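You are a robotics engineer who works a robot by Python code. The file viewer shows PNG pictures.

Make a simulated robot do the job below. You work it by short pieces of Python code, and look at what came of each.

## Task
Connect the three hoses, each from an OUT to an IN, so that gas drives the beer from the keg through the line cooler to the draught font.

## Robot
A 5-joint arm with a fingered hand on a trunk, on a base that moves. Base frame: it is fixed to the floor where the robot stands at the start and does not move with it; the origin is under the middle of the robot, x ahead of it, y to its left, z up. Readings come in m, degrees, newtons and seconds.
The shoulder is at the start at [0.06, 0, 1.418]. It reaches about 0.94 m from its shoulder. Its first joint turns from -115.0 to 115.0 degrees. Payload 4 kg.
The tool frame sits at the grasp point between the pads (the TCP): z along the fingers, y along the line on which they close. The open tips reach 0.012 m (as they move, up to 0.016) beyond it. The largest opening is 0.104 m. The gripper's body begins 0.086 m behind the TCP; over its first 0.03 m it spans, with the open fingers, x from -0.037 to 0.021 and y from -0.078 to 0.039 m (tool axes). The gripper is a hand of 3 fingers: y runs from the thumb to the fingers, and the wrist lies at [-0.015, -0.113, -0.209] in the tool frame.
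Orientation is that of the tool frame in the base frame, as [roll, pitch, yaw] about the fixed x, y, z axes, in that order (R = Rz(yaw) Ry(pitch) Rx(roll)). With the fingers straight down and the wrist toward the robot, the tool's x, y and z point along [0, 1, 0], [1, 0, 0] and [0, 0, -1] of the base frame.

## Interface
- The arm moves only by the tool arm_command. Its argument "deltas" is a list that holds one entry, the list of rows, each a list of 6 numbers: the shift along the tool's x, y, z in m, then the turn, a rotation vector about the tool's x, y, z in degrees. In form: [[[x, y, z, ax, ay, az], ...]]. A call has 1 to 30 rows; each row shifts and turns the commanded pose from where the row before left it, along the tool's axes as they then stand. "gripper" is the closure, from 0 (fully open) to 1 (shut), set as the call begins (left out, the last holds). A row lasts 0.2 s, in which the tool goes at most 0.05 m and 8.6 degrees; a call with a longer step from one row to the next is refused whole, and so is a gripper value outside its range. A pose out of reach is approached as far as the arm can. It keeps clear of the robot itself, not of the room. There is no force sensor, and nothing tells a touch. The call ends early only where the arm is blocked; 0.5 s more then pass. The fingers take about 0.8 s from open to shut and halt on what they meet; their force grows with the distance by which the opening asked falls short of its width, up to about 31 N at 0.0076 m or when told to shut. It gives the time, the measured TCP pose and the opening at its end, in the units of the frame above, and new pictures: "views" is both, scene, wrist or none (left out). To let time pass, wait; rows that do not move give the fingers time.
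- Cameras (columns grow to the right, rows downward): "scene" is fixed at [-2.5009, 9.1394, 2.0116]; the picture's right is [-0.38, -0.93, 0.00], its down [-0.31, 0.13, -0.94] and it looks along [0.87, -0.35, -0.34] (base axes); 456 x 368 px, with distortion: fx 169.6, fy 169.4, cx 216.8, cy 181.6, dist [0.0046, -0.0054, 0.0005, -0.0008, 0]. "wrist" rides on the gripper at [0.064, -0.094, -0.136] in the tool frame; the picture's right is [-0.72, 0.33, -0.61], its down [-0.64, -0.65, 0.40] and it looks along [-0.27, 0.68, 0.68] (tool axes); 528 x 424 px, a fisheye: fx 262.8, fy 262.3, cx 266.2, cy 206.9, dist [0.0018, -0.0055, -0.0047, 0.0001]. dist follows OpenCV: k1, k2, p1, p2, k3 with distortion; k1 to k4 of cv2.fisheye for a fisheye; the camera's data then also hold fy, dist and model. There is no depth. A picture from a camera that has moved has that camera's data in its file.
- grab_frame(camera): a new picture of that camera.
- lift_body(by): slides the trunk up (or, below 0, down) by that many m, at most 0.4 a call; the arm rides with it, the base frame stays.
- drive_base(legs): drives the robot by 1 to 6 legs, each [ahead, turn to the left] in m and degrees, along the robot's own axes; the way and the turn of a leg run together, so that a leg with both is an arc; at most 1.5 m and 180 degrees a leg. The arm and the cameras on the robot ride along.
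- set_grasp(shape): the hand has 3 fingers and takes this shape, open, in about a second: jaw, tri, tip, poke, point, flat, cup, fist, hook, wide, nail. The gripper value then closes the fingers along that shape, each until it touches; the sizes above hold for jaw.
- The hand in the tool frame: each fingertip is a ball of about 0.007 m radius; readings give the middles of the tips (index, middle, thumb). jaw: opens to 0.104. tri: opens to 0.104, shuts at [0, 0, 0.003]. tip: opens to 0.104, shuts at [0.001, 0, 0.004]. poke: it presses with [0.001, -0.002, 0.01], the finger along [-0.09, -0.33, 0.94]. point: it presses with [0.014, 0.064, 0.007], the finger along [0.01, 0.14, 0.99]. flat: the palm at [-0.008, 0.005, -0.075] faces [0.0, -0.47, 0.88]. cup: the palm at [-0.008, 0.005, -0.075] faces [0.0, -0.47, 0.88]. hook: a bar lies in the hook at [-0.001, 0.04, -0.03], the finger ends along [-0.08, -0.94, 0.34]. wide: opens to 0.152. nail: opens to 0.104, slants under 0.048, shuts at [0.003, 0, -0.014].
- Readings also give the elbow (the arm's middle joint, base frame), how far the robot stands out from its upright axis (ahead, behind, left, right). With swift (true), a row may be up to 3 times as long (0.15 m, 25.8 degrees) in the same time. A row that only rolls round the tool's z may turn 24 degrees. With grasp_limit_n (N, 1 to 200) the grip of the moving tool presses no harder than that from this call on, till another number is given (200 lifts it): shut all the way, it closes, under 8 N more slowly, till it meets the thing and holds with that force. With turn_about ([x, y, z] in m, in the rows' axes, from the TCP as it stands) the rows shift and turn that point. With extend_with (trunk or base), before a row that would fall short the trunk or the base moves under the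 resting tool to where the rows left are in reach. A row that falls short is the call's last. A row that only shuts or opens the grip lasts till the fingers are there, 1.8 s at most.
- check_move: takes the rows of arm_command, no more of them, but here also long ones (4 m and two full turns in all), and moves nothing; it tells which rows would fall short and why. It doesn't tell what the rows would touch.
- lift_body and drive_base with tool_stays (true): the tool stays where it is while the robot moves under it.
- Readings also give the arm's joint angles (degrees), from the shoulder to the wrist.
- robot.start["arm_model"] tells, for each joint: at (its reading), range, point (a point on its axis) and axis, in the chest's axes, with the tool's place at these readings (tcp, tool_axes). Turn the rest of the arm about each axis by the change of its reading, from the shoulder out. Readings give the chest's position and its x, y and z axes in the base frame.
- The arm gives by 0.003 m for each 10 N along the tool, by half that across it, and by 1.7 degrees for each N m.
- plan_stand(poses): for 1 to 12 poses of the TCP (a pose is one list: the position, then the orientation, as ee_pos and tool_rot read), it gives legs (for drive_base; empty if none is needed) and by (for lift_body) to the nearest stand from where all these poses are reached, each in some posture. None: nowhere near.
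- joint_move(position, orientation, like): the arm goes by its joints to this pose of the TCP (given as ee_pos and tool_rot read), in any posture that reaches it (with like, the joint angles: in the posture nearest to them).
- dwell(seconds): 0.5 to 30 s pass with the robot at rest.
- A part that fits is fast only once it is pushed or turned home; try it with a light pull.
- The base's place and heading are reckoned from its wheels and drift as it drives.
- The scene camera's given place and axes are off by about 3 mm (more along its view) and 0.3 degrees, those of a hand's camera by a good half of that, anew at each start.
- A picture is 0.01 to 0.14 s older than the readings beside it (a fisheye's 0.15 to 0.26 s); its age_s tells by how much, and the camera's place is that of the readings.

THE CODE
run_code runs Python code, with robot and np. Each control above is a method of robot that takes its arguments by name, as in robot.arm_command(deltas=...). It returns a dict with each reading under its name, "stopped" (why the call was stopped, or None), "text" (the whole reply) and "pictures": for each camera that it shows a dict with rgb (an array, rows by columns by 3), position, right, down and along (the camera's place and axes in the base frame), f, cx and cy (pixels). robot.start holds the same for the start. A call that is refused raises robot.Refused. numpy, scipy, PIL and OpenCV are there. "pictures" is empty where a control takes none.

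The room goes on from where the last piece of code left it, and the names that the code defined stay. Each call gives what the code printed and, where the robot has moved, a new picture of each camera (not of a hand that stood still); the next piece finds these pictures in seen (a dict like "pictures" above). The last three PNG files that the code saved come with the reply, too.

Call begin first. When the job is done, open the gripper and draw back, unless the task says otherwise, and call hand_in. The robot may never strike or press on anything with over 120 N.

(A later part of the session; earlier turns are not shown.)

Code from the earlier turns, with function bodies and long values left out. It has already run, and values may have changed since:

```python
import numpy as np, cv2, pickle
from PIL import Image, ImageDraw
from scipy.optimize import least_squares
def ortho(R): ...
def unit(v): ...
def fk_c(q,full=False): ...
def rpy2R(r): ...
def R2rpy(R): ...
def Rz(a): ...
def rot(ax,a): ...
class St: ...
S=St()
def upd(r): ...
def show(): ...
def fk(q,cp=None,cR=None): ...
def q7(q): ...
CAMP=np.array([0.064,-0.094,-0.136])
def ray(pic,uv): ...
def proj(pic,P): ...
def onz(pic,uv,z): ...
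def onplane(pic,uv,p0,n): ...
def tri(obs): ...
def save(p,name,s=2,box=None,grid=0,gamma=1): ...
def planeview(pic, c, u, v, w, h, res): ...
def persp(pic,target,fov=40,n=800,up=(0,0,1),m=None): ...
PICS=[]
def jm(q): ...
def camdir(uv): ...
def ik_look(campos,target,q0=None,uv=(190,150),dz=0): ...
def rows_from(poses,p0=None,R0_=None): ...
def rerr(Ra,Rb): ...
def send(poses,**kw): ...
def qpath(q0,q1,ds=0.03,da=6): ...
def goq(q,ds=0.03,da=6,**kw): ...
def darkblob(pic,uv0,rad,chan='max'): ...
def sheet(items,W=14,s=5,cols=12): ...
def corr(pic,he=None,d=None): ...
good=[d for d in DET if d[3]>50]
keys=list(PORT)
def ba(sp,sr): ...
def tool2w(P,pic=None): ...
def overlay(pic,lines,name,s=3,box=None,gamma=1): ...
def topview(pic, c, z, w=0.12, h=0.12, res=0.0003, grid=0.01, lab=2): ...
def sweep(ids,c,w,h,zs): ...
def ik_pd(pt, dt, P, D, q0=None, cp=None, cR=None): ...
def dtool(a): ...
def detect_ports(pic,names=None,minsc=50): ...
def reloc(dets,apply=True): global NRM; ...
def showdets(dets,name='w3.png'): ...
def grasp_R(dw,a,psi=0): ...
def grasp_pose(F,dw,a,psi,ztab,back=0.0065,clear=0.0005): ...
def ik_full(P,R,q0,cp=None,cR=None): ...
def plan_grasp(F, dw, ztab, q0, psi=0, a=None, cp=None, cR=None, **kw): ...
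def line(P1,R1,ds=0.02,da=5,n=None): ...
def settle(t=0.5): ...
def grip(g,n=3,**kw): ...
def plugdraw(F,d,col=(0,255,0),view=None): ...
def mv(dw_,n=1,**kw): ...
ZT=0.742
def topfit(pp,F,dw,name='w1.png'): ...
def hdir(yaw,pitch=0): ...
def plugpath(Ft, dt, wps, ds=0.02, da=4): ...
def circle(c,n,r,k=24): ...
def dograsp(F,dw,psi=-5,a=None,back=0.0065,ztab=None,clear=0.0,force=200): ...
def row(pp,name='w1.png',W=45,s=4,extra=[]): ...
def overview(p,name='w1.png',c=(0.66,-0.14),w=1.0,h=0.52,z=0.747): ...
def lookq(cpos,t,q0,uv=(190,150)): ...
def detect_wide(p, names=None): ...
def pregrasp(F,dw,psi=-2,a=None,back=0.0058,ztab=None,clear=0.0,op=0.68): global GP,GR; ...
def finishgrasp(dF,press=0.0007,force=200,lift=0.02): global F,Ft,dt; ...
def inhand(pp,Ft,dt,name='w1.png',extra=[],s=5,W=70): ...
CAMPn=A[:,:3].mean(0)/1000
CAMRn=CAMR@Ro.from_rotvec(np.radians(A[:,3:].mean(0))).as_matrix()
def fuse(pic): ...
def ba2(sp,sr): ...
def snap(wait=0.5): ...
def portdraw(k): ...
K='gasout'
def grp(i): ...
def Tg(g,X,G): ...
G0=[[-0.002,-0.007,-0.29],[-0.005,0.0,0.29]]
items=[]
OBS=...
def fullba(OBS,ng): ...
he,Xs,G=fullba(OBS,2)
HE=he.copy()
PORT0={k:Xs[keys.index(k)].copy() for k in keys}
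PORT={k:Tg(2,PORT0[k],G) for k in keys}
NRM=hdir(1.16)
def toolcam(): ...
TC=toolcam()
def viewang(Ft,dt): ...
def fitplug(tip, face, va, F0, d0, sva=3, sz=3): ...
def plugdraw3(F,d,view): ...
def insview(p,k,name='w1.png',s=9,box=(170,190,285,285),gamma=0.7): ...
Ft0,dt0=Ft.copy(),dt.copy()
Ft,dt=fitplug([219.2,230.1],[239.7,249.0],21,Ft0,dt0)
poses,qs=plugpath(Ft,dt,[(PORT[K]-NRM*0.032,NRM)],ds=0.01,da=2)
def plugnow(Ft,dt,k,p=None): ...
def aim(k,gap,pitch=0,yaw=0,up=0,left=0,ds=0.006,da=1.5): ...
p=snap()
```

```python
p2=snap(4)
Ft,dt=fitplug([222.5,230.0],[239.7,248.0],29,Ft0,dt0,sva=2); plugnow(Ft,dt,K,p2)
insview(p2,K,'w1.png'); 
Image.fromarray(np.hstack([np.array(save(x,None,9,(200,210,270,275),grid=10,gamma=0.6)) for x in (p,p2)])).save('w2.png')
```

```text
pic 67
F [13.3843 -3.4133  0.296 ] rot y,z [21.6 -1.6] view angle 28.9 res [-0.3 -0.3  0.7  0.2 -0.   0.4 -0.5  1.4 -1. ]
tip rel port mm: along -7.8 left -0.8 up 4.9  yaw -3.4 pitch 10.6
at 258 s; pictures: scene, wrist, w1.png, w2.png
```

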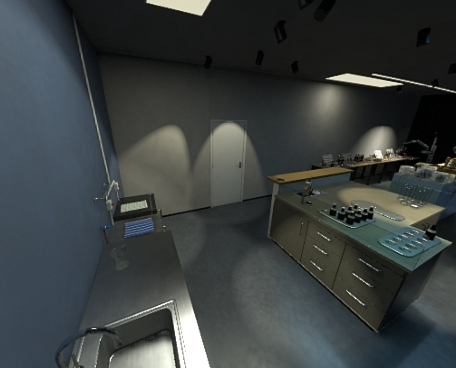

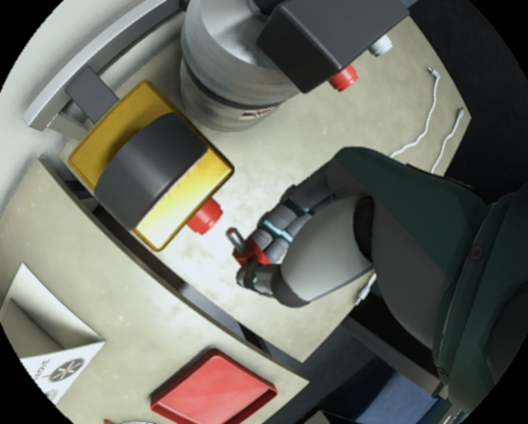

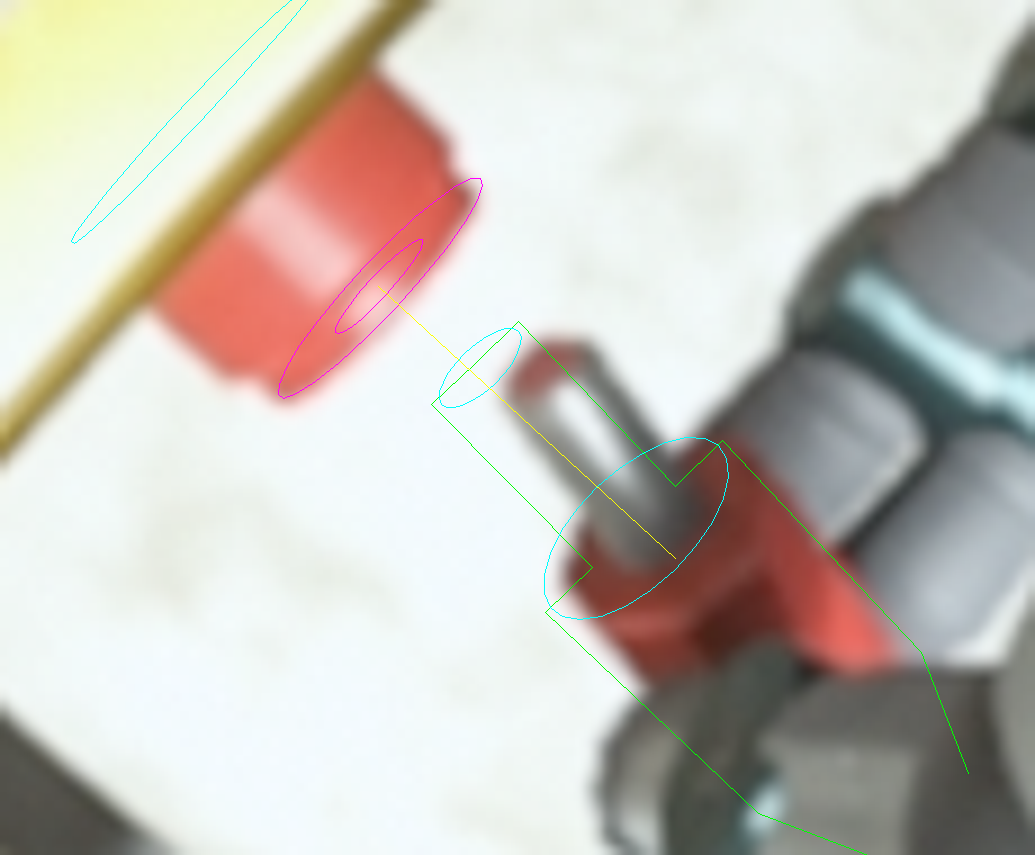

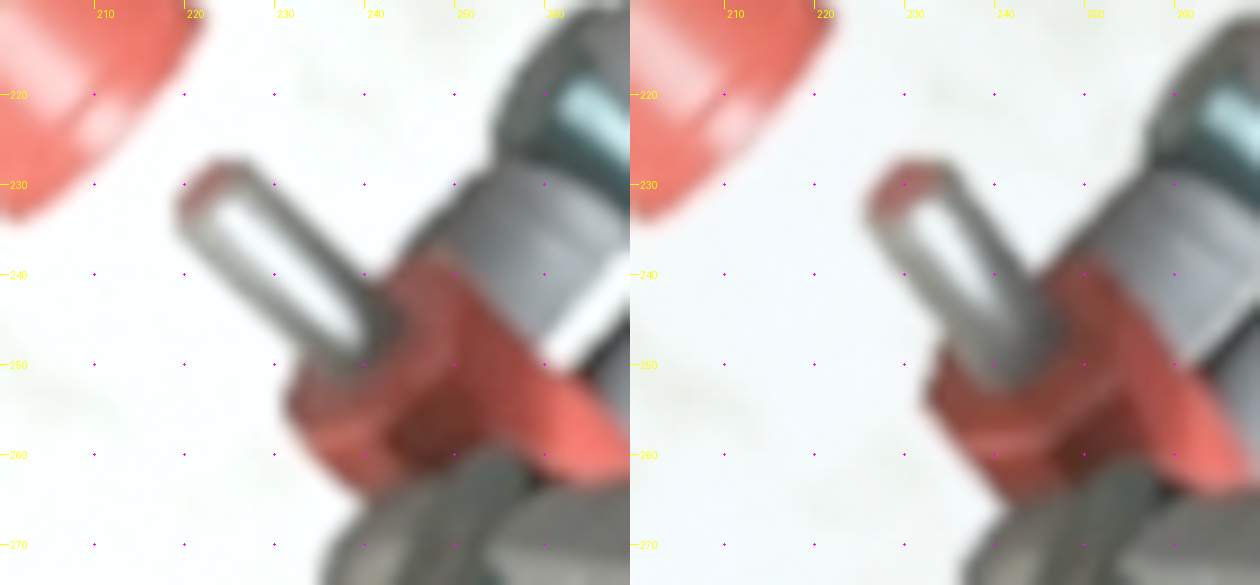

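```python
pa=snap(0); print(S.r['fingertips'])
dt_=rot([0,1,0],33)@dt0
wps=[([0.74,0.21,1.0],hdir(15,30)),([0.66,0.22,0.92],hdir(45,35))]
poses,qs=plugpath(Ft,dt_,wps,ds=0.02,da=4); send(poses); pb=snap(); print(S.op,S.r['fingertips'],S.q)
Image.fromarray(np.hstack([np.array(save(x,None,6,(205,205,295,290),grid=10,gamma=0.6)) for x in (p2,pa,pb)])).save('w2.png')
```

```text
pic 68
[[0.0052, 0.0118, 0.0038], [-0.0112, 0.0107, 0.0023], [-0.0003, -0.0149, 0.002]]
  err mm [-2.4  1.6 -0.5] deg [ 0.17  0.09 -0.51]
pic 69
0.0094 [[0.0049, 0.0101, 0.0044], [-0.0106, 0.0104, 0.0034], [-0.0001, -0.015, 0.0017]] [  5.3  34.5 119.9   7.8  45.9]
at 262 s; pictures: scene, wrist, w2.png
```

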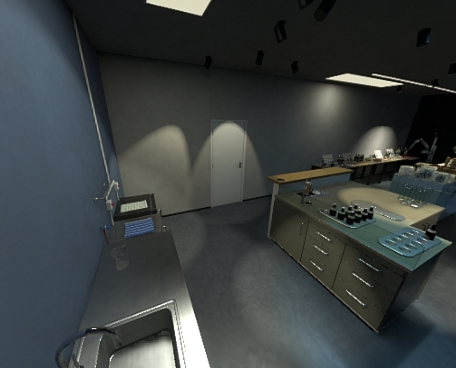

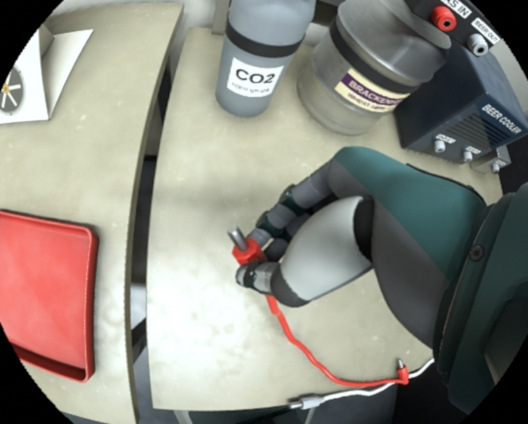

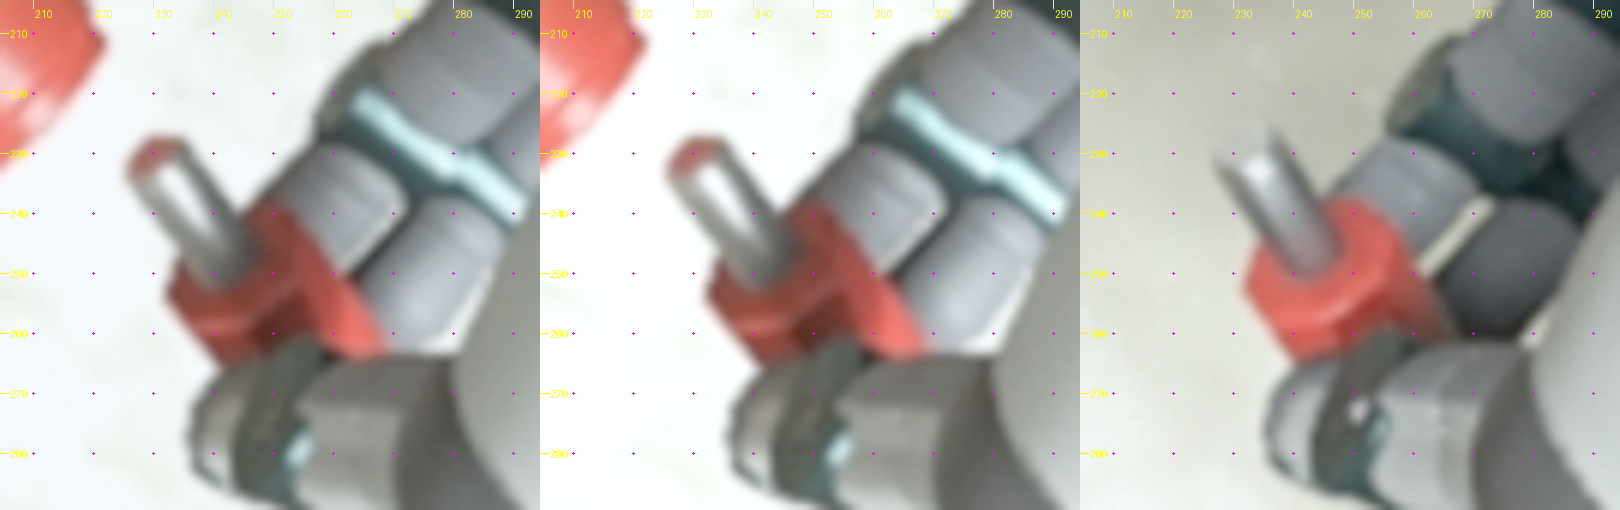

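```python
overview(pb,'w1.png',c=(0.62,0.05),w=0.7,h=0.5); show()
print(S.p+S.R@Ft, S.R@dt_)
```

```text
t 261.8 p [0.6538 0.2092 0.9159] rpy [-155.7, -12.8, 56.6] q [  5.3  34.5 119.9   7.8  45.9] op 0.0094 base [ 0.1389  0.0666 16.4   ] chest [0.1445 0.0673 1.1893]
[0.6581 0.2217 0.92  ] [0.5847 0.5715 0.5757]
at 262 s; pictures: w1.png
```

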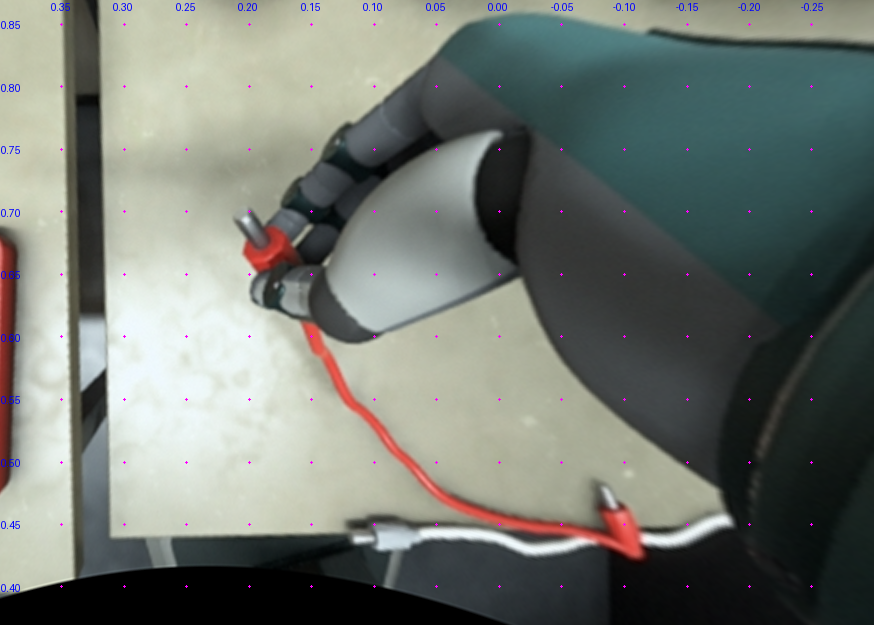

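```python
wps=[([0.74,0.26,0.91],hdir(48,32)),([0.79,0.285,0.85],hdir(50,28))]
poses,qs=plugpath(Ft,dt_,wps,ds=0.012,da=3); print(qs[-1]); send(poses); pb=snap(); print(S.op,S.r['fingertips'],S.q)
overview(pb,'w1.png',c=(0.62,0.05),w=0.7,h=0.5)
```

```text
[ 1.8322 62.2888 74.364  33.2824 41.4118]
  err mm [1.6 1.2 2.2] deg [ 0.06 -0.28  0.  ]
pic 70
0.0091 [[0.0054, 0.0108, 0.0034], [-0.0102, 0.0098, 0.0036], [-0.0001, -0.015, 0.0017]] [ 1.7 62.3 74.1 33.2 41.5]
at 266 s; pictures: scene, wrist, w1.png
```

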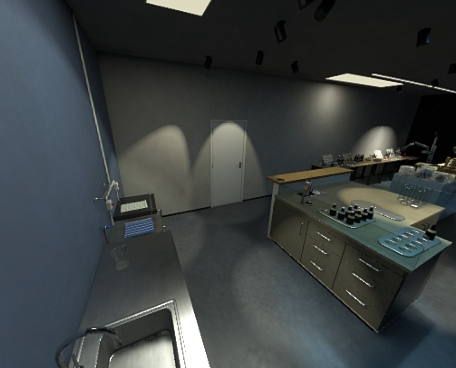

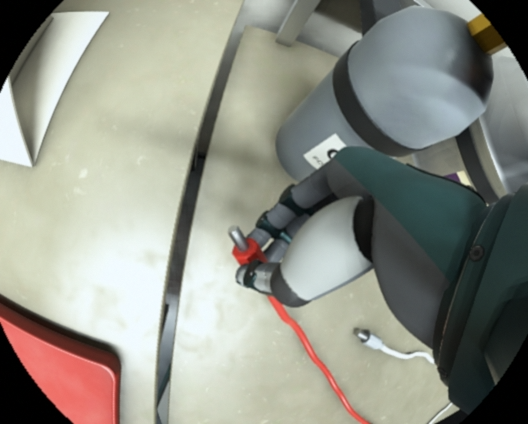

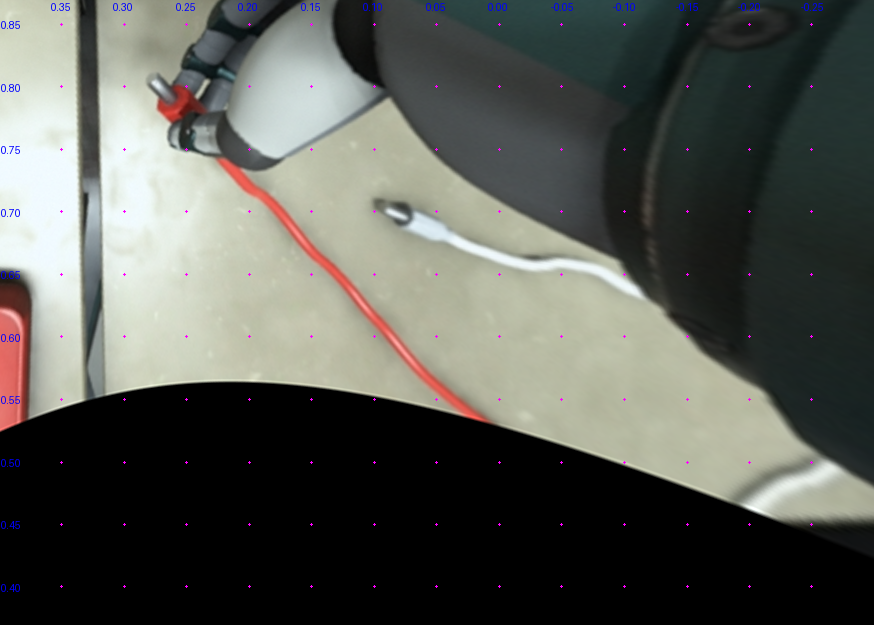

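```python
def lowest(R,op=0.018):
    T=np.array([[0.0061,op/2+0.007,0.0037],[-0.0107,op/2+0.007,0.0039],[-0.0004,-op/2-0.007,0.003]]); return (T@R.T)[:,2].min()-0.007
q,c=ik_pd(np.zeros(3),dtool(8),[0.795,0.275,0.77],hdir(62),S.q); P,R=fk(q); P[2]=ZT+0.002-lowest(R,0.03); print(q,P,lowest(R))
q,c=ik_full(P,R,q); print(c); goq(q,ds=0.012,da=3); grip(0.72,3,grasp_limit_n=200); settle()
mv([0,0,0.05],3); mv([-0.08,-0.04,0.08],5)
def overq(x,y,z=0.98): return ik_pd(np.zeros(3),dtool(0),[x,y,z],[1,0,0],[10,30,120,30,90])[0]
goq(overq(0.55,0.05,0.96)); p=snap(); overview(p)
```

```text
[ 1.8666 73.6824 65.5911 31.2392 46.9528] [0.795  0.275  0.7667] -0.019683869410317134
4.282715434697294e-06
  err mm [-0.  -0.6  0.2] deg [-0.15  0.33  0.27]
t 267.4 p [0.795  0.2744 0.7669] rpy [-149.3, -6.6, 58.2] q [ 2.  74.6 64.2 32.1 46.6] op 0.0092 base [ 0.1389  0.0666 16.4   ] chest [0.1445 0.0673 1.1893]
opening 0.0288 [ 0.0052  0.0218  0.0039 -0.0105  0.0215  0.0037  0.0002 -0.0226  0.0027]
  err mm [ 0.9 -1.4 -1.5] deg [0.21 0.6  0.1 ]
t 274.6 p [0.5509 0.0486 0.9585] rpy [-142.8, 0.6, 0.1] q [ 28.4  20.4 133.2  26.9  77.9] op 0.0281 base [ 0.1389  0.0666 16.4   ] chest [0.1447 0.0672 1.1893]
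pic 71
at 275 s; pictures: scene, wrist, w1.png
```

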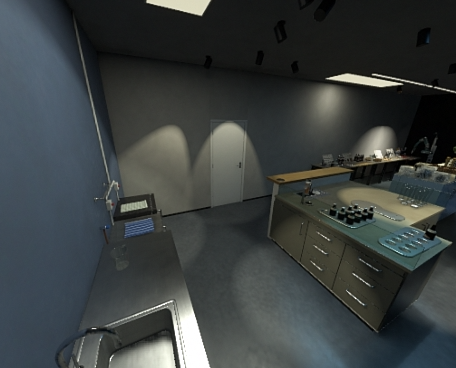

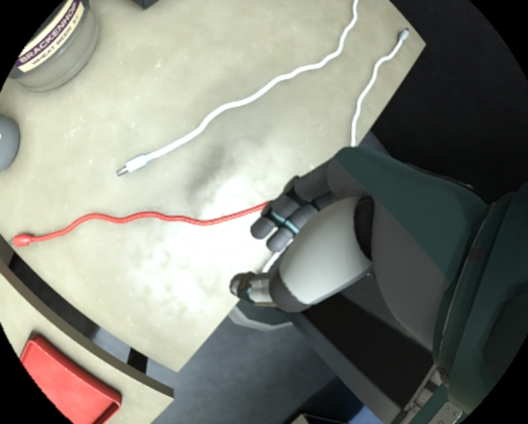

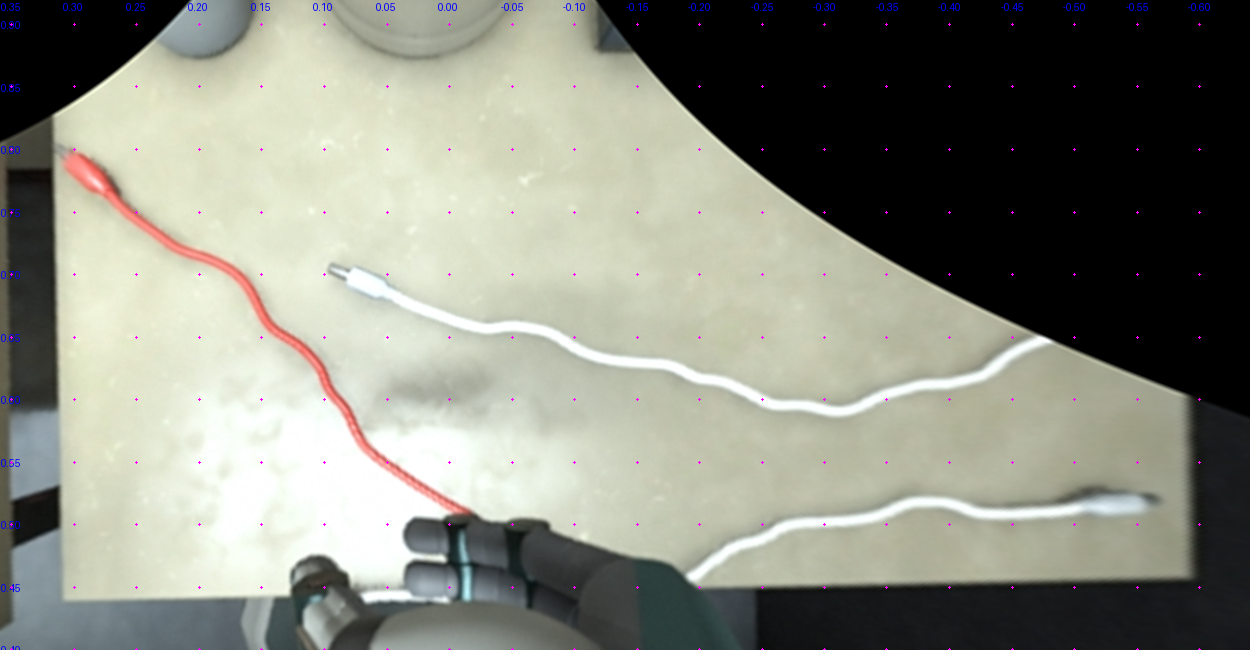

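```python
q,c=ik_pd(np.zeros(3),dtool(0),[0.52,-0.12,0.90],hdir(95),[40,40,120,10,0]); print(q,c)
goq([48,38,118,18,-15]); p=snap(); overview(p,c=(0.5,-0.05),w=0.7,h=0.35)
```

```text
[ 47.7466  36.297  118.6202  25.0766 -36.3707] 3.406040822700331e-14
  err mm [-1.5  0.2 -2.7] deg [-0.05  0.01  0.2 ]
t 278.2 p [ 0.547  -0.1226  0.8842] rpy [-148.8, 1.6, 73.5] q [ 47.9  38.5 117.7  17.9 -15. ] op 0.0281 base [ 0.1389  0.0666 16.4   ] chest [0.1444 0.0673 1.1893]
pic 72
at 279 s; pictures: scene, wrist, w1.png
```

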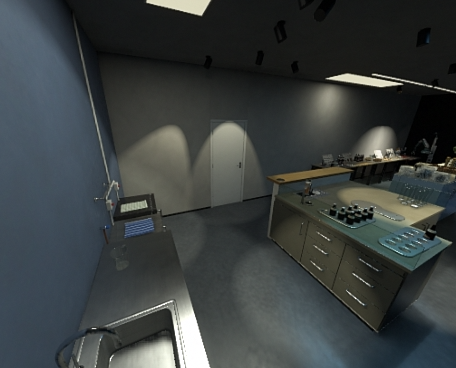

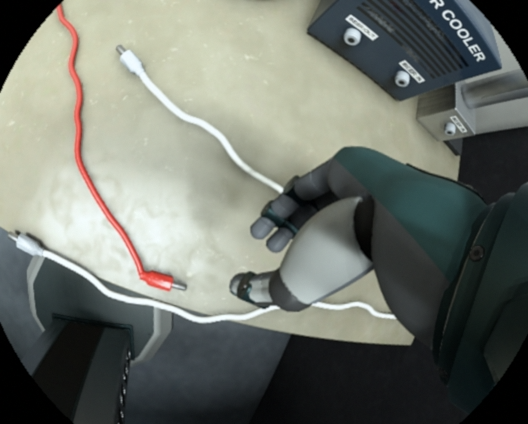

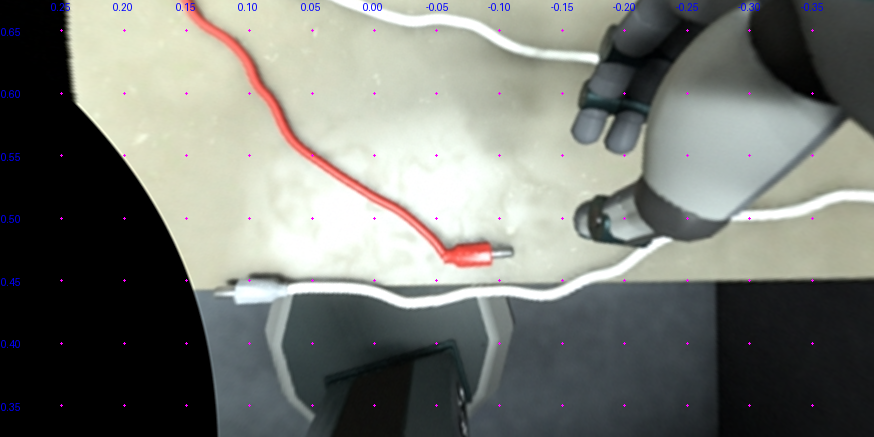

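```python
# cooler top front edge from several pictures
ims=[]
for i in (55,72,53):
    pc=corr(fuse(PICS[i])); c=(PORT['coolL']+PORT['coolR'])/2+NRM*0.0165; c[2]=0.95
    a=Image.fromarray(planeview(pc,c,np.cross(NRM,[0,0,1]),[0,0,-1],0.26,0.08,0.0002)); d=ImageDraw.Draw(a)
    for z in np.arange(0.92,0.99,0.01): Y=(0.99-z)/0.0002; d.line([0,Y,30,Y],fill=(255,0,255)); d.text((32,Y-5),f'{z:.2f}',fill=(255,0,255))
    ims.append(np.array(a))
Image.fromarray(np.vstack(ims[:2])).save('w1.png')
goq([48,25,130,10,-15])
r=upd(robot.drive_base(legs=[[0,-65]])); show()
qs=[lookq([0.56,0.05,1.02],[0.86,0.05,1.02],[-45,30,135,-60,-60]),lookq([0.57,-0.10,0.93],[0.87,-0.2,0.86],[-25,45,125,-60,-60])]
```

```text
err mm [ 2.2 -0.6 -0.3] deg [ 0.04 -0.01 -0.19]
t 279.6 p [ 0.5352 -0.1138  0.938 ] rpy [-157.5, 3.8, 72.7] q [ 47.8  25.2 129.6  10.2 -14.6] op 0.0281 base [ 0.1389  0.0666 16.4   ] chest [0.1449 0.067  1.1892]
t 282.7 p [ 0.1368 -0.3631  0.94  ] rpy [-157.5, 3.8, 6.7] q [ 47.8  25.1 129.5  10.4 -14.6] op 0.0281 base [  0.1438   0.068  -49.9   ] chest [0.1444 0.0671 1.1893]
look [-43.3  40.2 136.5 -81.5 -13.8] 0.0 tcp [ 0.7173 -0.0316  1.0139] cam [0.56 0.05 1.02]
look [-23.8  53.8 123.4 -70.9 -25.3] 0.0 tcp [ 0.6916 -0.2264  0.9039] cam [ 0.57 -0.1   0.93]
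at 283 s; pictures: scene, wrist, w1.png
```

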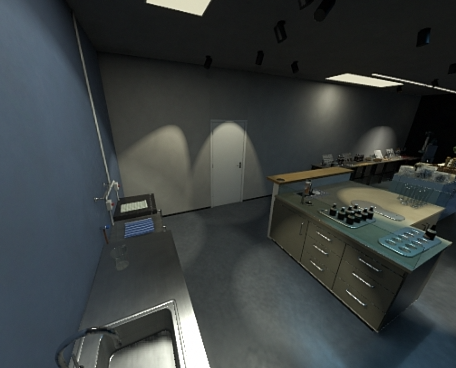

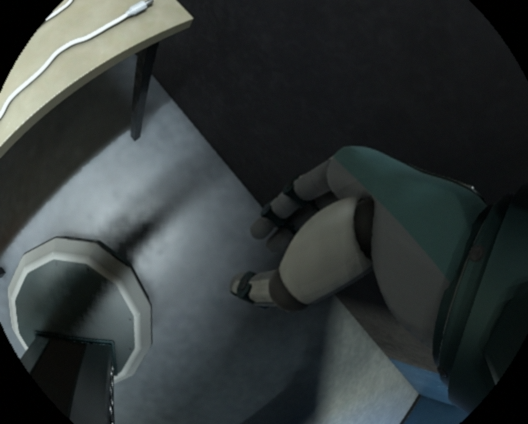

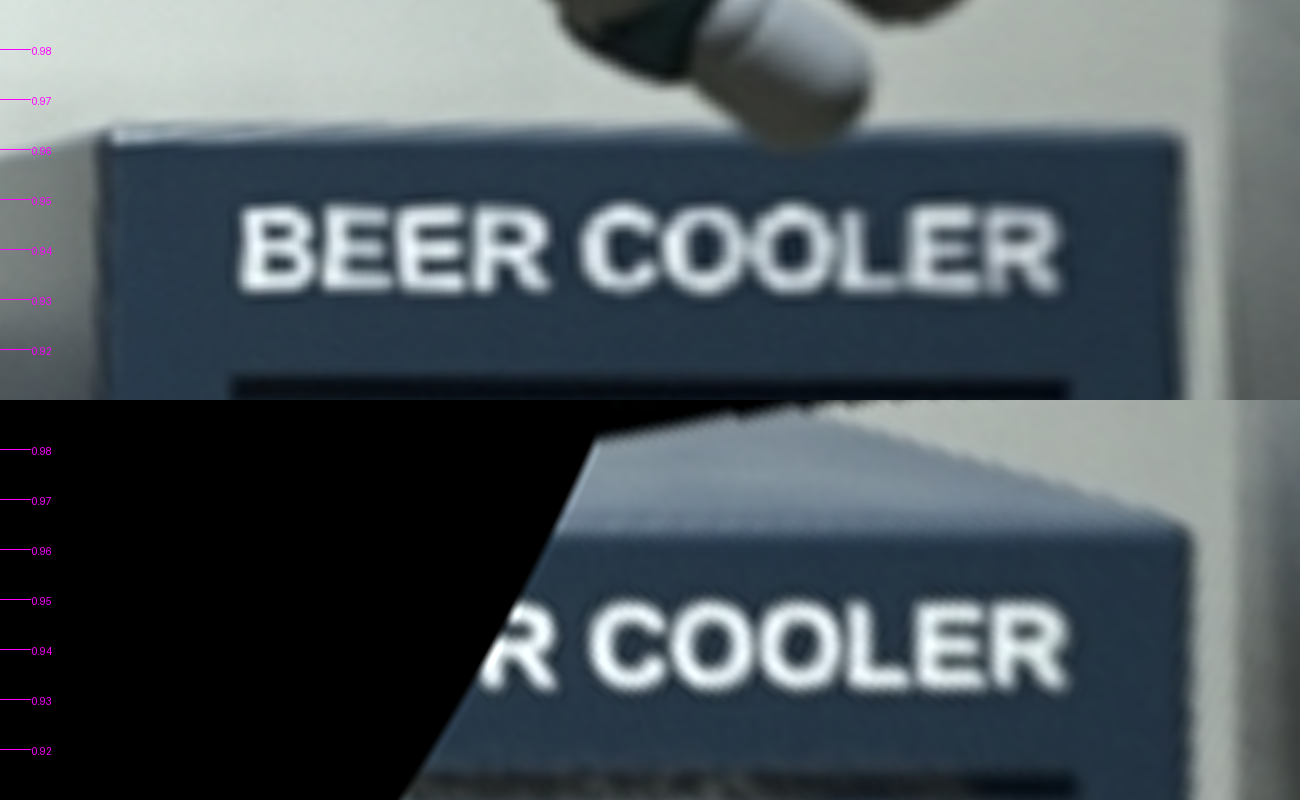

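```python
r=upd(robot.drive_base(legs=[[0.03,0]])); show()
qs=[lookq([0.56,0.05,1.02],[0.86,0.05,1.02],[-45,30,135,-60,-60]),lookq([0.58,-0.10,0.93],[0.87,-0.2,0.86],[-25,45,125,-60,-60])]
goq([-20,25,130,-10,-15])
pics=[]
for q in (qs[0],[-38,45,128,-62,-80],qs[1]):
    print(fk(q)[0]); goq(q); pics.append(snap())
dets=sum([detect_wide(p) for p in pics],[]); showdets(dets); reloc(dets,False)
```

```text
t 284.0 p [ 0.1553 -0.385   0.9397] rpy [-157.5, 3.8, 6.7] q [ 47.8  25.1 129.5  10.4 -14.7] op 0.0281 base [  0.161    0.0451 -49.7   ] chest [0.1612 0.0439 1.189 ]
look [-45.1  43.8 138.  -85.1   3. ] 0.0 tcp [ 0.7173 -0.0264  0.9906] cam [0.56 0.05 1.02]
look [-24.5  56.1 125.1 -72.8 -10.2] 0.0 tcp [ 0.6958 -0.2254  0.8822] cam [ 0.58 -0.1   0.93]
  err mm [ 0.3 -0.4 -1.3] deg [-0.05  0.   -0.02]
t 288.7 p [ 0.6071 -0.2276  0.9595] rpy [-177.1, 8.6, 72.7] q [-19.9  25.1 130.1 -10.3 -15. ] op 0.0281 base [  0.161    0.0451 -49.7   ] chest [0.1617 0.0436 1.189 ]
[ 0.7177 -0.0266  0.9904]
  err mm [0.9 0.3 1.1] deg [-0.03  0.33  0.06]
t 291.2 p [ 0.7186 -0.0263  0.9915] rpy [134.1, -2.9, 85.1] q [-45.   43.4 138.  -84.3   2.9] op 0.0281 base [  0.161    0.0451 -49.7   ] chest [0.1616 0.0435 1.189 ]
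pic 73
[ 0.7414 -0.1466  0.951 ]
  err mm [-1.2  0.8  1.1] deg [ 0.01 -0.23 -0.31]
t 295.5 p [ 0.7402 -0.1458  0.9521] rpy [-167.7, 67.0, 141.5] q [-37.8  45.  128.2 -62.4 -79.9] op 0.0281 base [  0.161    0.0451 -49.7   ] chest [0.1617 0.0436 1.189 ]
pic 74
[ 0.6962 -0.2256  0.8818]
  err mm [ 0.8 -1.5 -1.9] deg [-0.22 -0.17 -0.14]
t 299.1 p [ 0.697  -0.2271  0.8799] rpy [145.5, 9.8, 67.9] q [-24.3  56.8 124.6 -73.2 -10.3] op 0.0281 base [  0.161    0.0451 -49.7   ] chest [0.1634 0.0448 1.1895]
pic 75
reloc mm [ -4.5877 -19.1243   0.2993] deg -1.15 res px [-1.2 -0.7 -0.4 -0.2 -0.1 -0.  -0.3  0.  -0.2 -0.1 -0.8  0.9 -0.6  0.8 -0.1  0.3  0.2 -0.3  0.1 -0.4]
at 300 s; pictures: scene, wrist, w3.png
```

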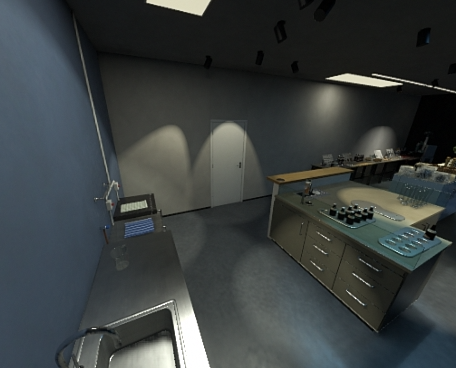

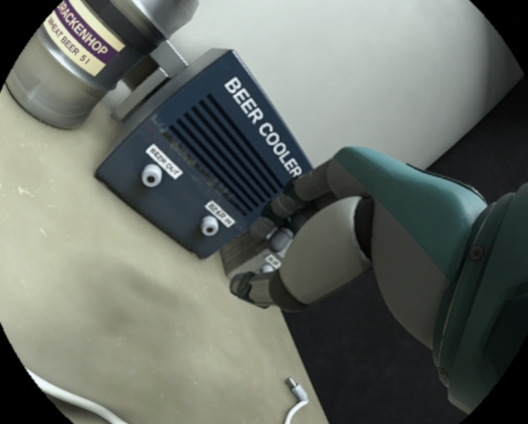

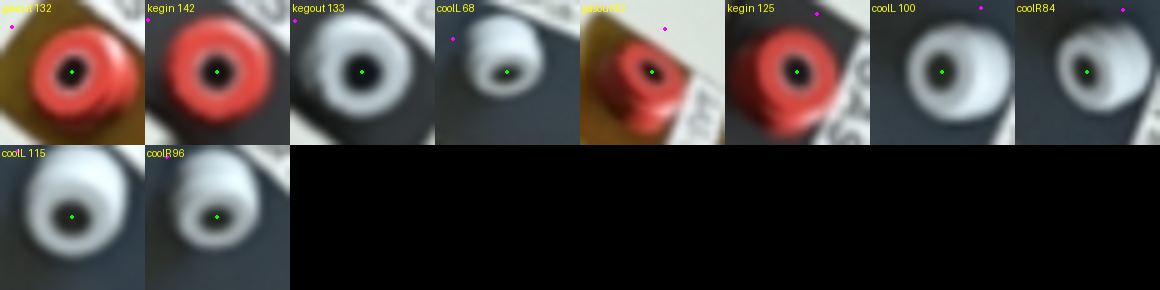

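```python
reloc(dets); reloc(dets); reloc(dets); print(PORT,NRM)
goq([-40,35,135,-20,0],gripper=0.6)
q1_=ik_pd(np.zeros(3),dtool(0),[0.43,0.05,0.83],hdir(20),[-60,40,140,10,100])[0]; print(q1_,fk(q1_)[0])
F=np.array([0.441,0.096,0.751]); dw=hdir(91)
q,ap,P,R,c=plan_grasp(F,dw,ZT,[-60,70,140,-70,10],psi=-2); print(q,ap,P,c)
for h in (0.015,0.03,0.06): print(h,ik_full(P+[0,0,h],R,q))
```

```text
reloc mm [ -4.5877 -19.1243   0.2993] deg -1.15 res px [-1.2 -0.7 -0.4 -0.2 -0.1 -0.  -0.3  0.  -0.2 -0.1 -0.8  0.9 -0.6  0.8 -0.1  0.3  0.2 -0.3  0.1 -0.4]
reloc mm [0.0251 0.1108 0.3516] deg -0.11 res px [-1.1 -0.6 -0.5 -0.3 -0.2 -0.1 -0.3  0.1 -0.3  0.1 -0.8  0.8 -0.6  0.8 -0.2  0.3  0.2 -0.3  0.1 -0.3]
reloc mm [0.0025 0.0108 0.3567] deg -0.01 res px [-1.1 -0.6 -0.5 -0.3 -0.2 -0.1 -0.3  0.1 -0.3  0.1 -0.8  0.8 -0.6  0.8 -0.2  0.3  0.2 -0.3  0.1 -0.3]
{'gasout': array([0.8592, 0.1837, 1.0213]), 'kegin': array([0.8586, 0.0356, 1.0212]), 'kegout': array([ 0.8584, -0.0284,  1.0213]), 'coolL': array([ 0.8583, -0.191 ,  0.8002]), 'coolR': array([ 0.8581, -0.3011,  0.8   ]), 'font': array([ 0.858 , -0.4568,  0.7997])} [ 1.    -0.002  0.   ]
  err mm [-2.  -1.4  2.2] deg [-0.08  0.1  -0.04]
t 301.6 p [ 0.6075 -0.0563  0.884 ] rpy [-172.9, 0.1, 80.3] q [-39.8  34.7 135.2 -19.8  -0.2] op 0.0382 base [  0.161    0.0451 -49.7   ] chest [0.1632 0.0447 1.1895]
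[-52.8324  41.5193 146.5     -5.9602  72.852 ] [0.4356 0.0502 0.8271]
[-63.4392  79.1751 146.5    -89.3027  16.8584] (np.float64(10.92564743533305), -2) [0.4411 0.0828 0.7548] 5.123337585780019
0.015 (array([ -63.3813,   85.0543,  146.5   , -103.5037,   17.7474]), np.float64(13.33371664752138))
0.03 (array([ -63.3268,   88.8909,  146.5   , -113.5141,   18.3951]), np.float64(19.344216038850714))
0.06 (array([ -63.2745,   87.6049,  146.5   , -114.5   ,   22.8467]), np.float64(36.685404875614495))
at 302 s; pictures: scene, wrist
```

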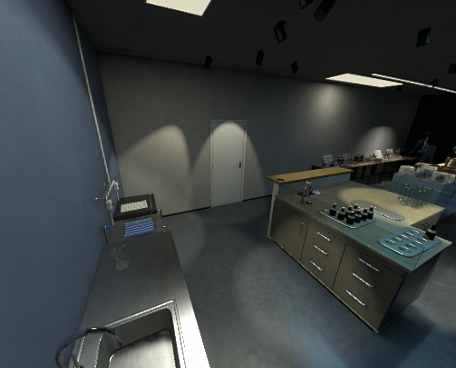

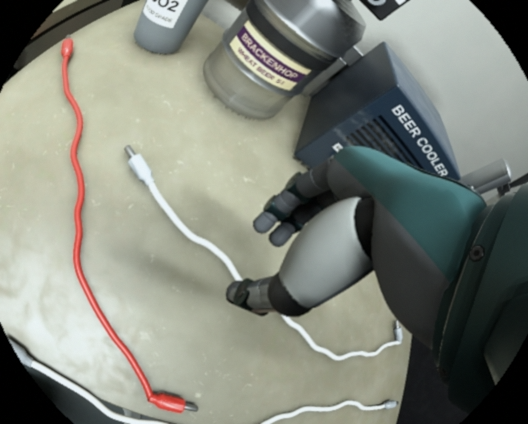

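```python
for dz in (0.04,0.07,0.10,0.13):
    cp=S.cp+[0,0,dz]
    q,ap,P,R,c=plan_grasp(F,dw,ZT,[-60,70,140,-70,10],psi=-2,cp=cp); print(dz,q.round(1),np.round(ap,1),round(c,3),[ (ik_full(P+[0,0,h],R,q,cp=cp)[0].round(0)[1:4].tolist(),round(ik_full(P+[0,0,h],R,q,cp=cp)[1],2)) for h in (0.02,0.05)])
    print('   ins',ik_pd(np.array([0.012,0,0.005]),dtool(ap[0]),PORT['coolL'],NRM,[-30,60,70,40,90],cp=cp))
```

```text
0.04 [-63.5  82.7 141.1 -83.9  16.1] [10.3 -2. ] 0.0 [([79.0, 144.0, -84.0], np.float64(0.0)), ([83.0, 146.0, -99.0], np.float64(11.04))]
   ins (array([-29.845 ,  81.0324,  51.308 ,  38.9071,  76.3383]), np.float64(8.270474214701753e-14))
0.07 [-63.5  87.6 136.  -83.8  16.1] [10.3 -2. ] 0.0 [([84.0, 139.0, -84.0], np.float64(0.0)), ([79.0, 144.0, -84.0], np.float64(0.0))]
   ins (array([-29.8451,  86.0507,  46.3113,  38.8857,  76.3383]), np.float64(2.8092507808426406e-10))
0.1 [-63.5  92.3 130.7 -83.2  16.1] [10.3 -2. ] 0.0 [([89.0, 134.0, -84.0], np.float64(0.0)), ([84.0, 139.0, -84.0], np.float64(0.0))]
   ins (array([-29.8452,  91.844 ,  39.6529,  39.751 ,  76.3383]), np.float64(6.871169430387653e-12))
0.13 [-63.5  96.8 125.2 -82.1  16.1] [10.3 -2. ] 0.0 [([94.0, 129.0, -83.0], np.float64(0.0)), ([89.0, 134.0, -84.0], np.float64(0.0))]
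   ins (array([-29.8453,  99.302 ,  29.5808,  42.3651,  76.3382]), np.float64(4.66414155084808e-14))
at 302 s; pictures: none, as the robot has not moved
```

```python
upd(robot.lift_body(by=0.09)); show()
q1_,c=ik_pd(np.zeros(3),dtool(0),[0.44,0.05,0.81],hdir(60),[-60,60,130,-10,40]); print(q1_,c,fk(q1_)[0]+fk(q1_)[1]@CAMP)
goq([-52,45,135,-10,20]); goq(q1_); pa=snap()
q,ap,P,R,c=plan_grasp(F,dw,ZT,[-60,70,140,-70,10],psi=-2)
qa,c=ik_full(P+[0,0,0.05],R,q); print(qa,c)
goq(qa); send(line(P+[0,0,0.02],R)); pb=snap()
Image.fromarray(np.hstack([topview(x,F[:2]-[0,0.01],0.751,0.1,0.08,0.00016,0.005) for x in (pa,pb)])).save('w1.png')
```

```text
t 303.2 p [ 0.6075 -0.0554  0.9739] rpy [-172.9, 0.1, 80.3] q [-39.8  34.9 135.  -19.7  -0.1] op 0.0382 base [  0.161    0.0451 -49.7   ] chest [0.1616 0.0445 1.2808]
[-54.1128  63.7525 131.5379 -15.3168  34.4541] 4.4792714791890524e-14 [0.4779 0.102  0.9752]
  err mm [ 0.2  0.8 -0.8] deg [-0.15 -0.17  0.27]
t 305.6 p [0.5162 0.0388 0.9022] rpy [-152.6, -3.3, 72.9] q [-52.   45.  135.1 -10.2  19.7] op 0.0382 base [  0.161    0.0451 -49.7   ] chest [0.1616 0.0447 1.2808]
  err mm [-1.8  0.4 -0.3] deg [-0.07  0.06 -0.  ]
t 307.0 p [0.4382 0.0505 0.8097] rpy [-143.0, 0.1, 60.0] q [-54.   63.5 131.9 -15.4  34.3] op 0.0382 base [  0.161    0.0451 -49.7   ] chest [0.1615 0.0447 1.2809]
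pic 76
[-63.4249  82.6481 140.7425 -83.5576  16.0543] 0.001153496426176619
  err mm [  1.4 -25.2 -10.3] deg [  0.46  31.97 -20.39]
t 308.2 p [0.4425 0.0576 0.7944] rpy [-150.5, -4.4, 66.3] q [-56.2  67.8 133.7 -30.2  30.6] op 0.0382 base [  0.161    0.0451 -49.7   ] chest [0.1615 0.0445 1.2808]
  err mm [  1.4 -25.   19.6] deg [  0.48  31.97 -20.48]
pic 77
at 309 s; pictures: scene, wrist, w1.png
```

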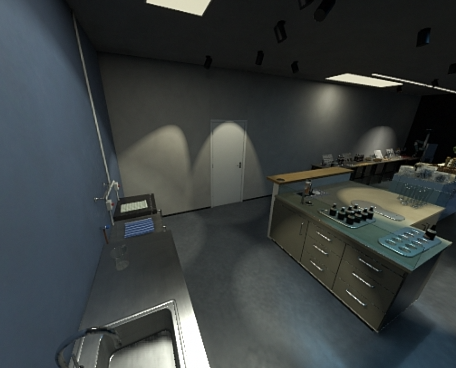

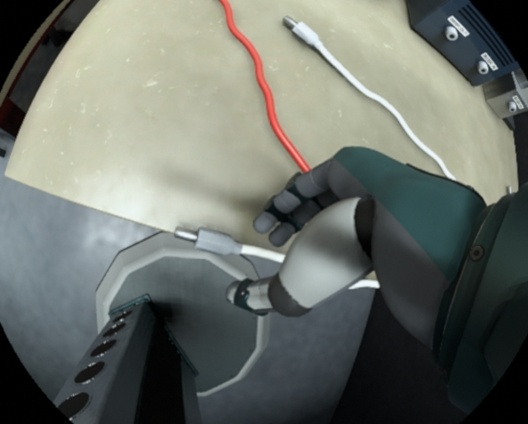

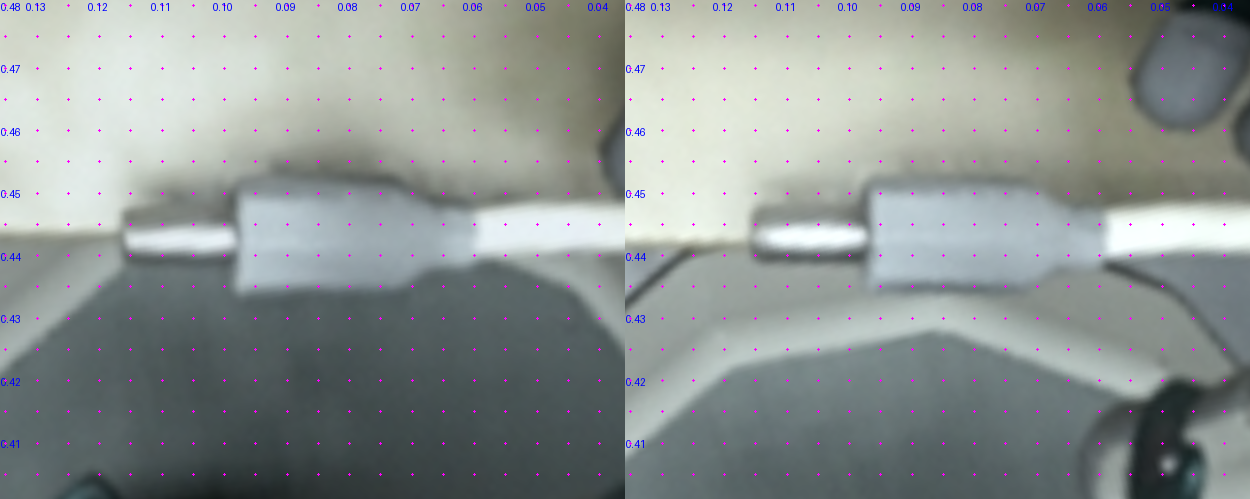

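```python
F=np.array([0.4433,0.0972,0.751]); dw=hdir(90.3)
q,ap,P,R,c=plan_grasp(F,dw,ZT,[-60,70,140,-70,10],psi=-2)
rows=rows_from(qpath(S.q,q,0.03,6))
r=robot.check_move(deltas=[rows]); print(r['text'])
```

```text
would fall short: row 1, 2, 3, 4, 5, 6, 7 (row 1: the arm would meet the robot's body; short by 0.013 m and 5.0 degrees; the last pose is in reach with the trunk moved by 0.05 m; with extend_with the robot looks for a place from which the rows are in reach)
fingertips at the last pose, as now bent (base frame): [[0.47, 0.09, 0.752], [0.47, 0.074, 0.749], [0.413, 0.084, 0.75]]
at 309 s; pictures: scene, wrist
```

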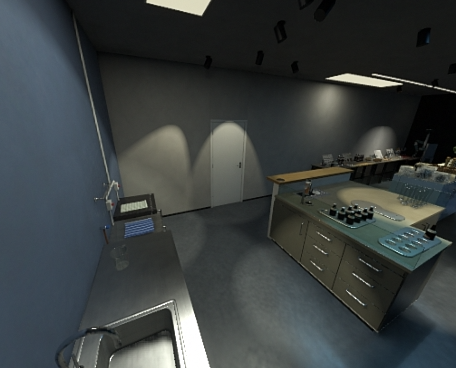

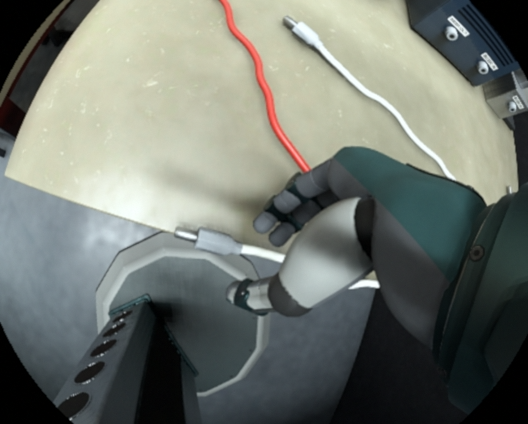

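```python
upd(robot.lift_body(by=0.11)); show()
def chk(poses):
    r=robot.check_move(deltas=[rows_from(poses)[:30]]); print(r['text'].split('\n')[0]); return 'would fall short' not in r['text']
q,ap,P,R,c=plan_grasp(F,dw,ZT,[-60,90,120,-70,10],psi=-2); print(q,ap)
qa,c=ik_full(P+[0,0,0.03],R,q); print(qa,c)
qm,c=ik_pd(np.zeros(3),dtool(5),[0.46,0.07,0.82],hdir(80),q); print(qm,c)
path=qpath(S.q,qm)+qpath(qm,qa); print(min(p[0][2] for p in path))
if chk(path):
    send(path); p1=pregrasp(F,dw,psi=-2,back=0.0055)
```

```text
t 310.9 p [0.4412 0.0576 0.9032] rpy [-150.5, -4.4, 66.2] q [-56.2  67.4 134.  -30.2  30.7] op 0.0382 base [  0.161    0.0451 -49.7   ] chest [0.1628 0.0448 1.3886]
[-63.4759 106.6463 111.4112 -78.375   17.0079] (np.float64(10.90778755176027), -2)
[-63.4753 102.3231 117.4851 -80.1257  17.0075] 0.00036321485135461056
[-59.163   81.9808 119.8717 -33.925   22.1211] 3.1344430839961194e-14
0.7846260109907509
every row is in reach
  err mm [-0.  -0.6  0.9] deg [-0.1  -0.16  0.08]
grasp [-63.7 106.7 111.2 -78.3  17.2] [11.1 -2. ] [0.4432 0.085  0.7543] 0.0 tips over axis [ 1.4161 -2.     -0.225 ]
  err mm [ 0.5  0.4 -0.5] deg [-0.05  0.04  0.22]
off [0.8616 0.3968 3.5649] tips z [0.756  0.7524 0.7541]
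pic 78
at 315 s; pictures: scene, wrist, w1.png
```

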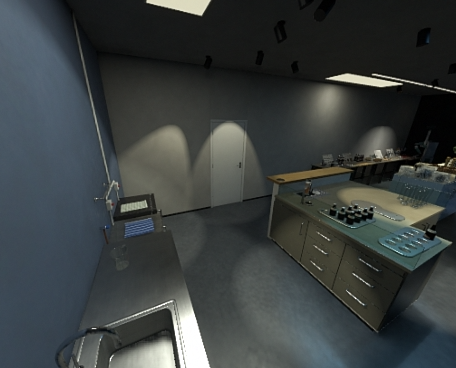

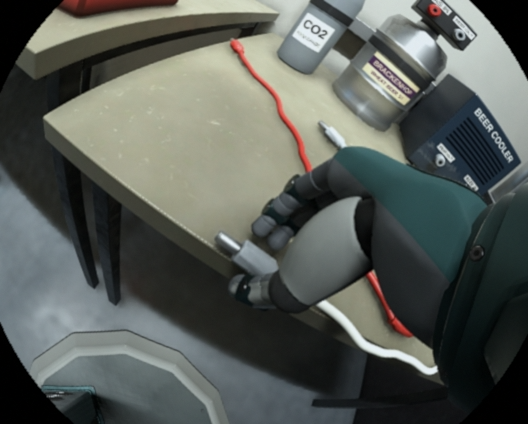

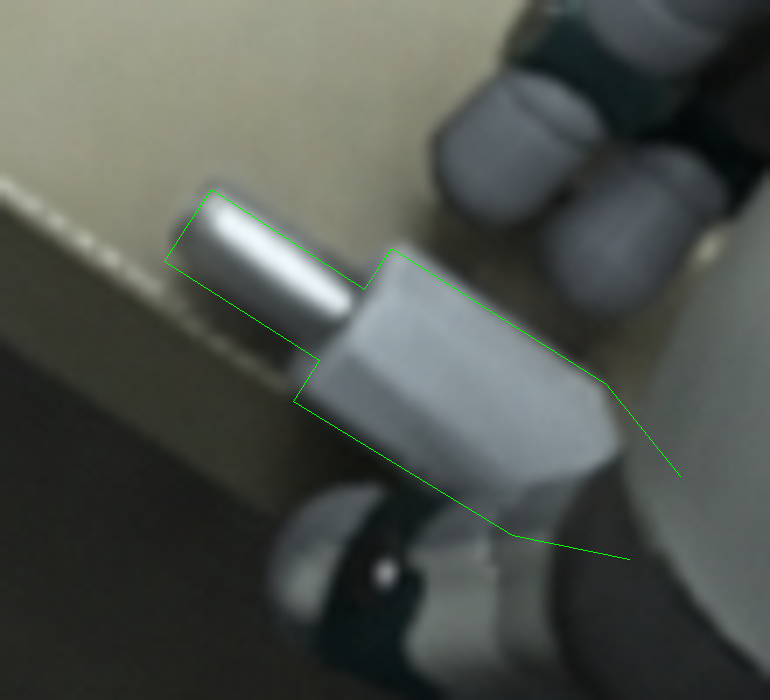

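```python
GP=GP+[0.0015,0,0]
p1,p2,p3=finishgrasp([0.0006,0.0,0],lift=0.015); print(Ft,dt); Ft0,dt0=Ft.copy(),dt.copy()
```

```text
err mm [ 0.4  1.3 -0.1] deg [-0.05  0.04 -0.08]
tips z [0.7516 0.748  0.7497]
pic 79
opening 0.0164 [ 0.0054  0.0154  0.0046 -0.0113  0.0149  0.0036 -0.0006 -0.0141  0.0037]
opening 0.013 [ 0.0058  0.0134  0.0037 -0.0096  0.0142  0.0029  0.0006 -0.0128  0.0018]
pic 80
pic 81
0.0129 [[0.0077, 0.0144, 0.004], [-0.01, 0.0154, 0.0046], [0.0004, -0.0119, 0.0023]]
[ 0.0113 -0.0015  0.0056] [ 0.9814 -0.      0.1918]
at 322 s; pictures: scene, wrist, w1.png
```

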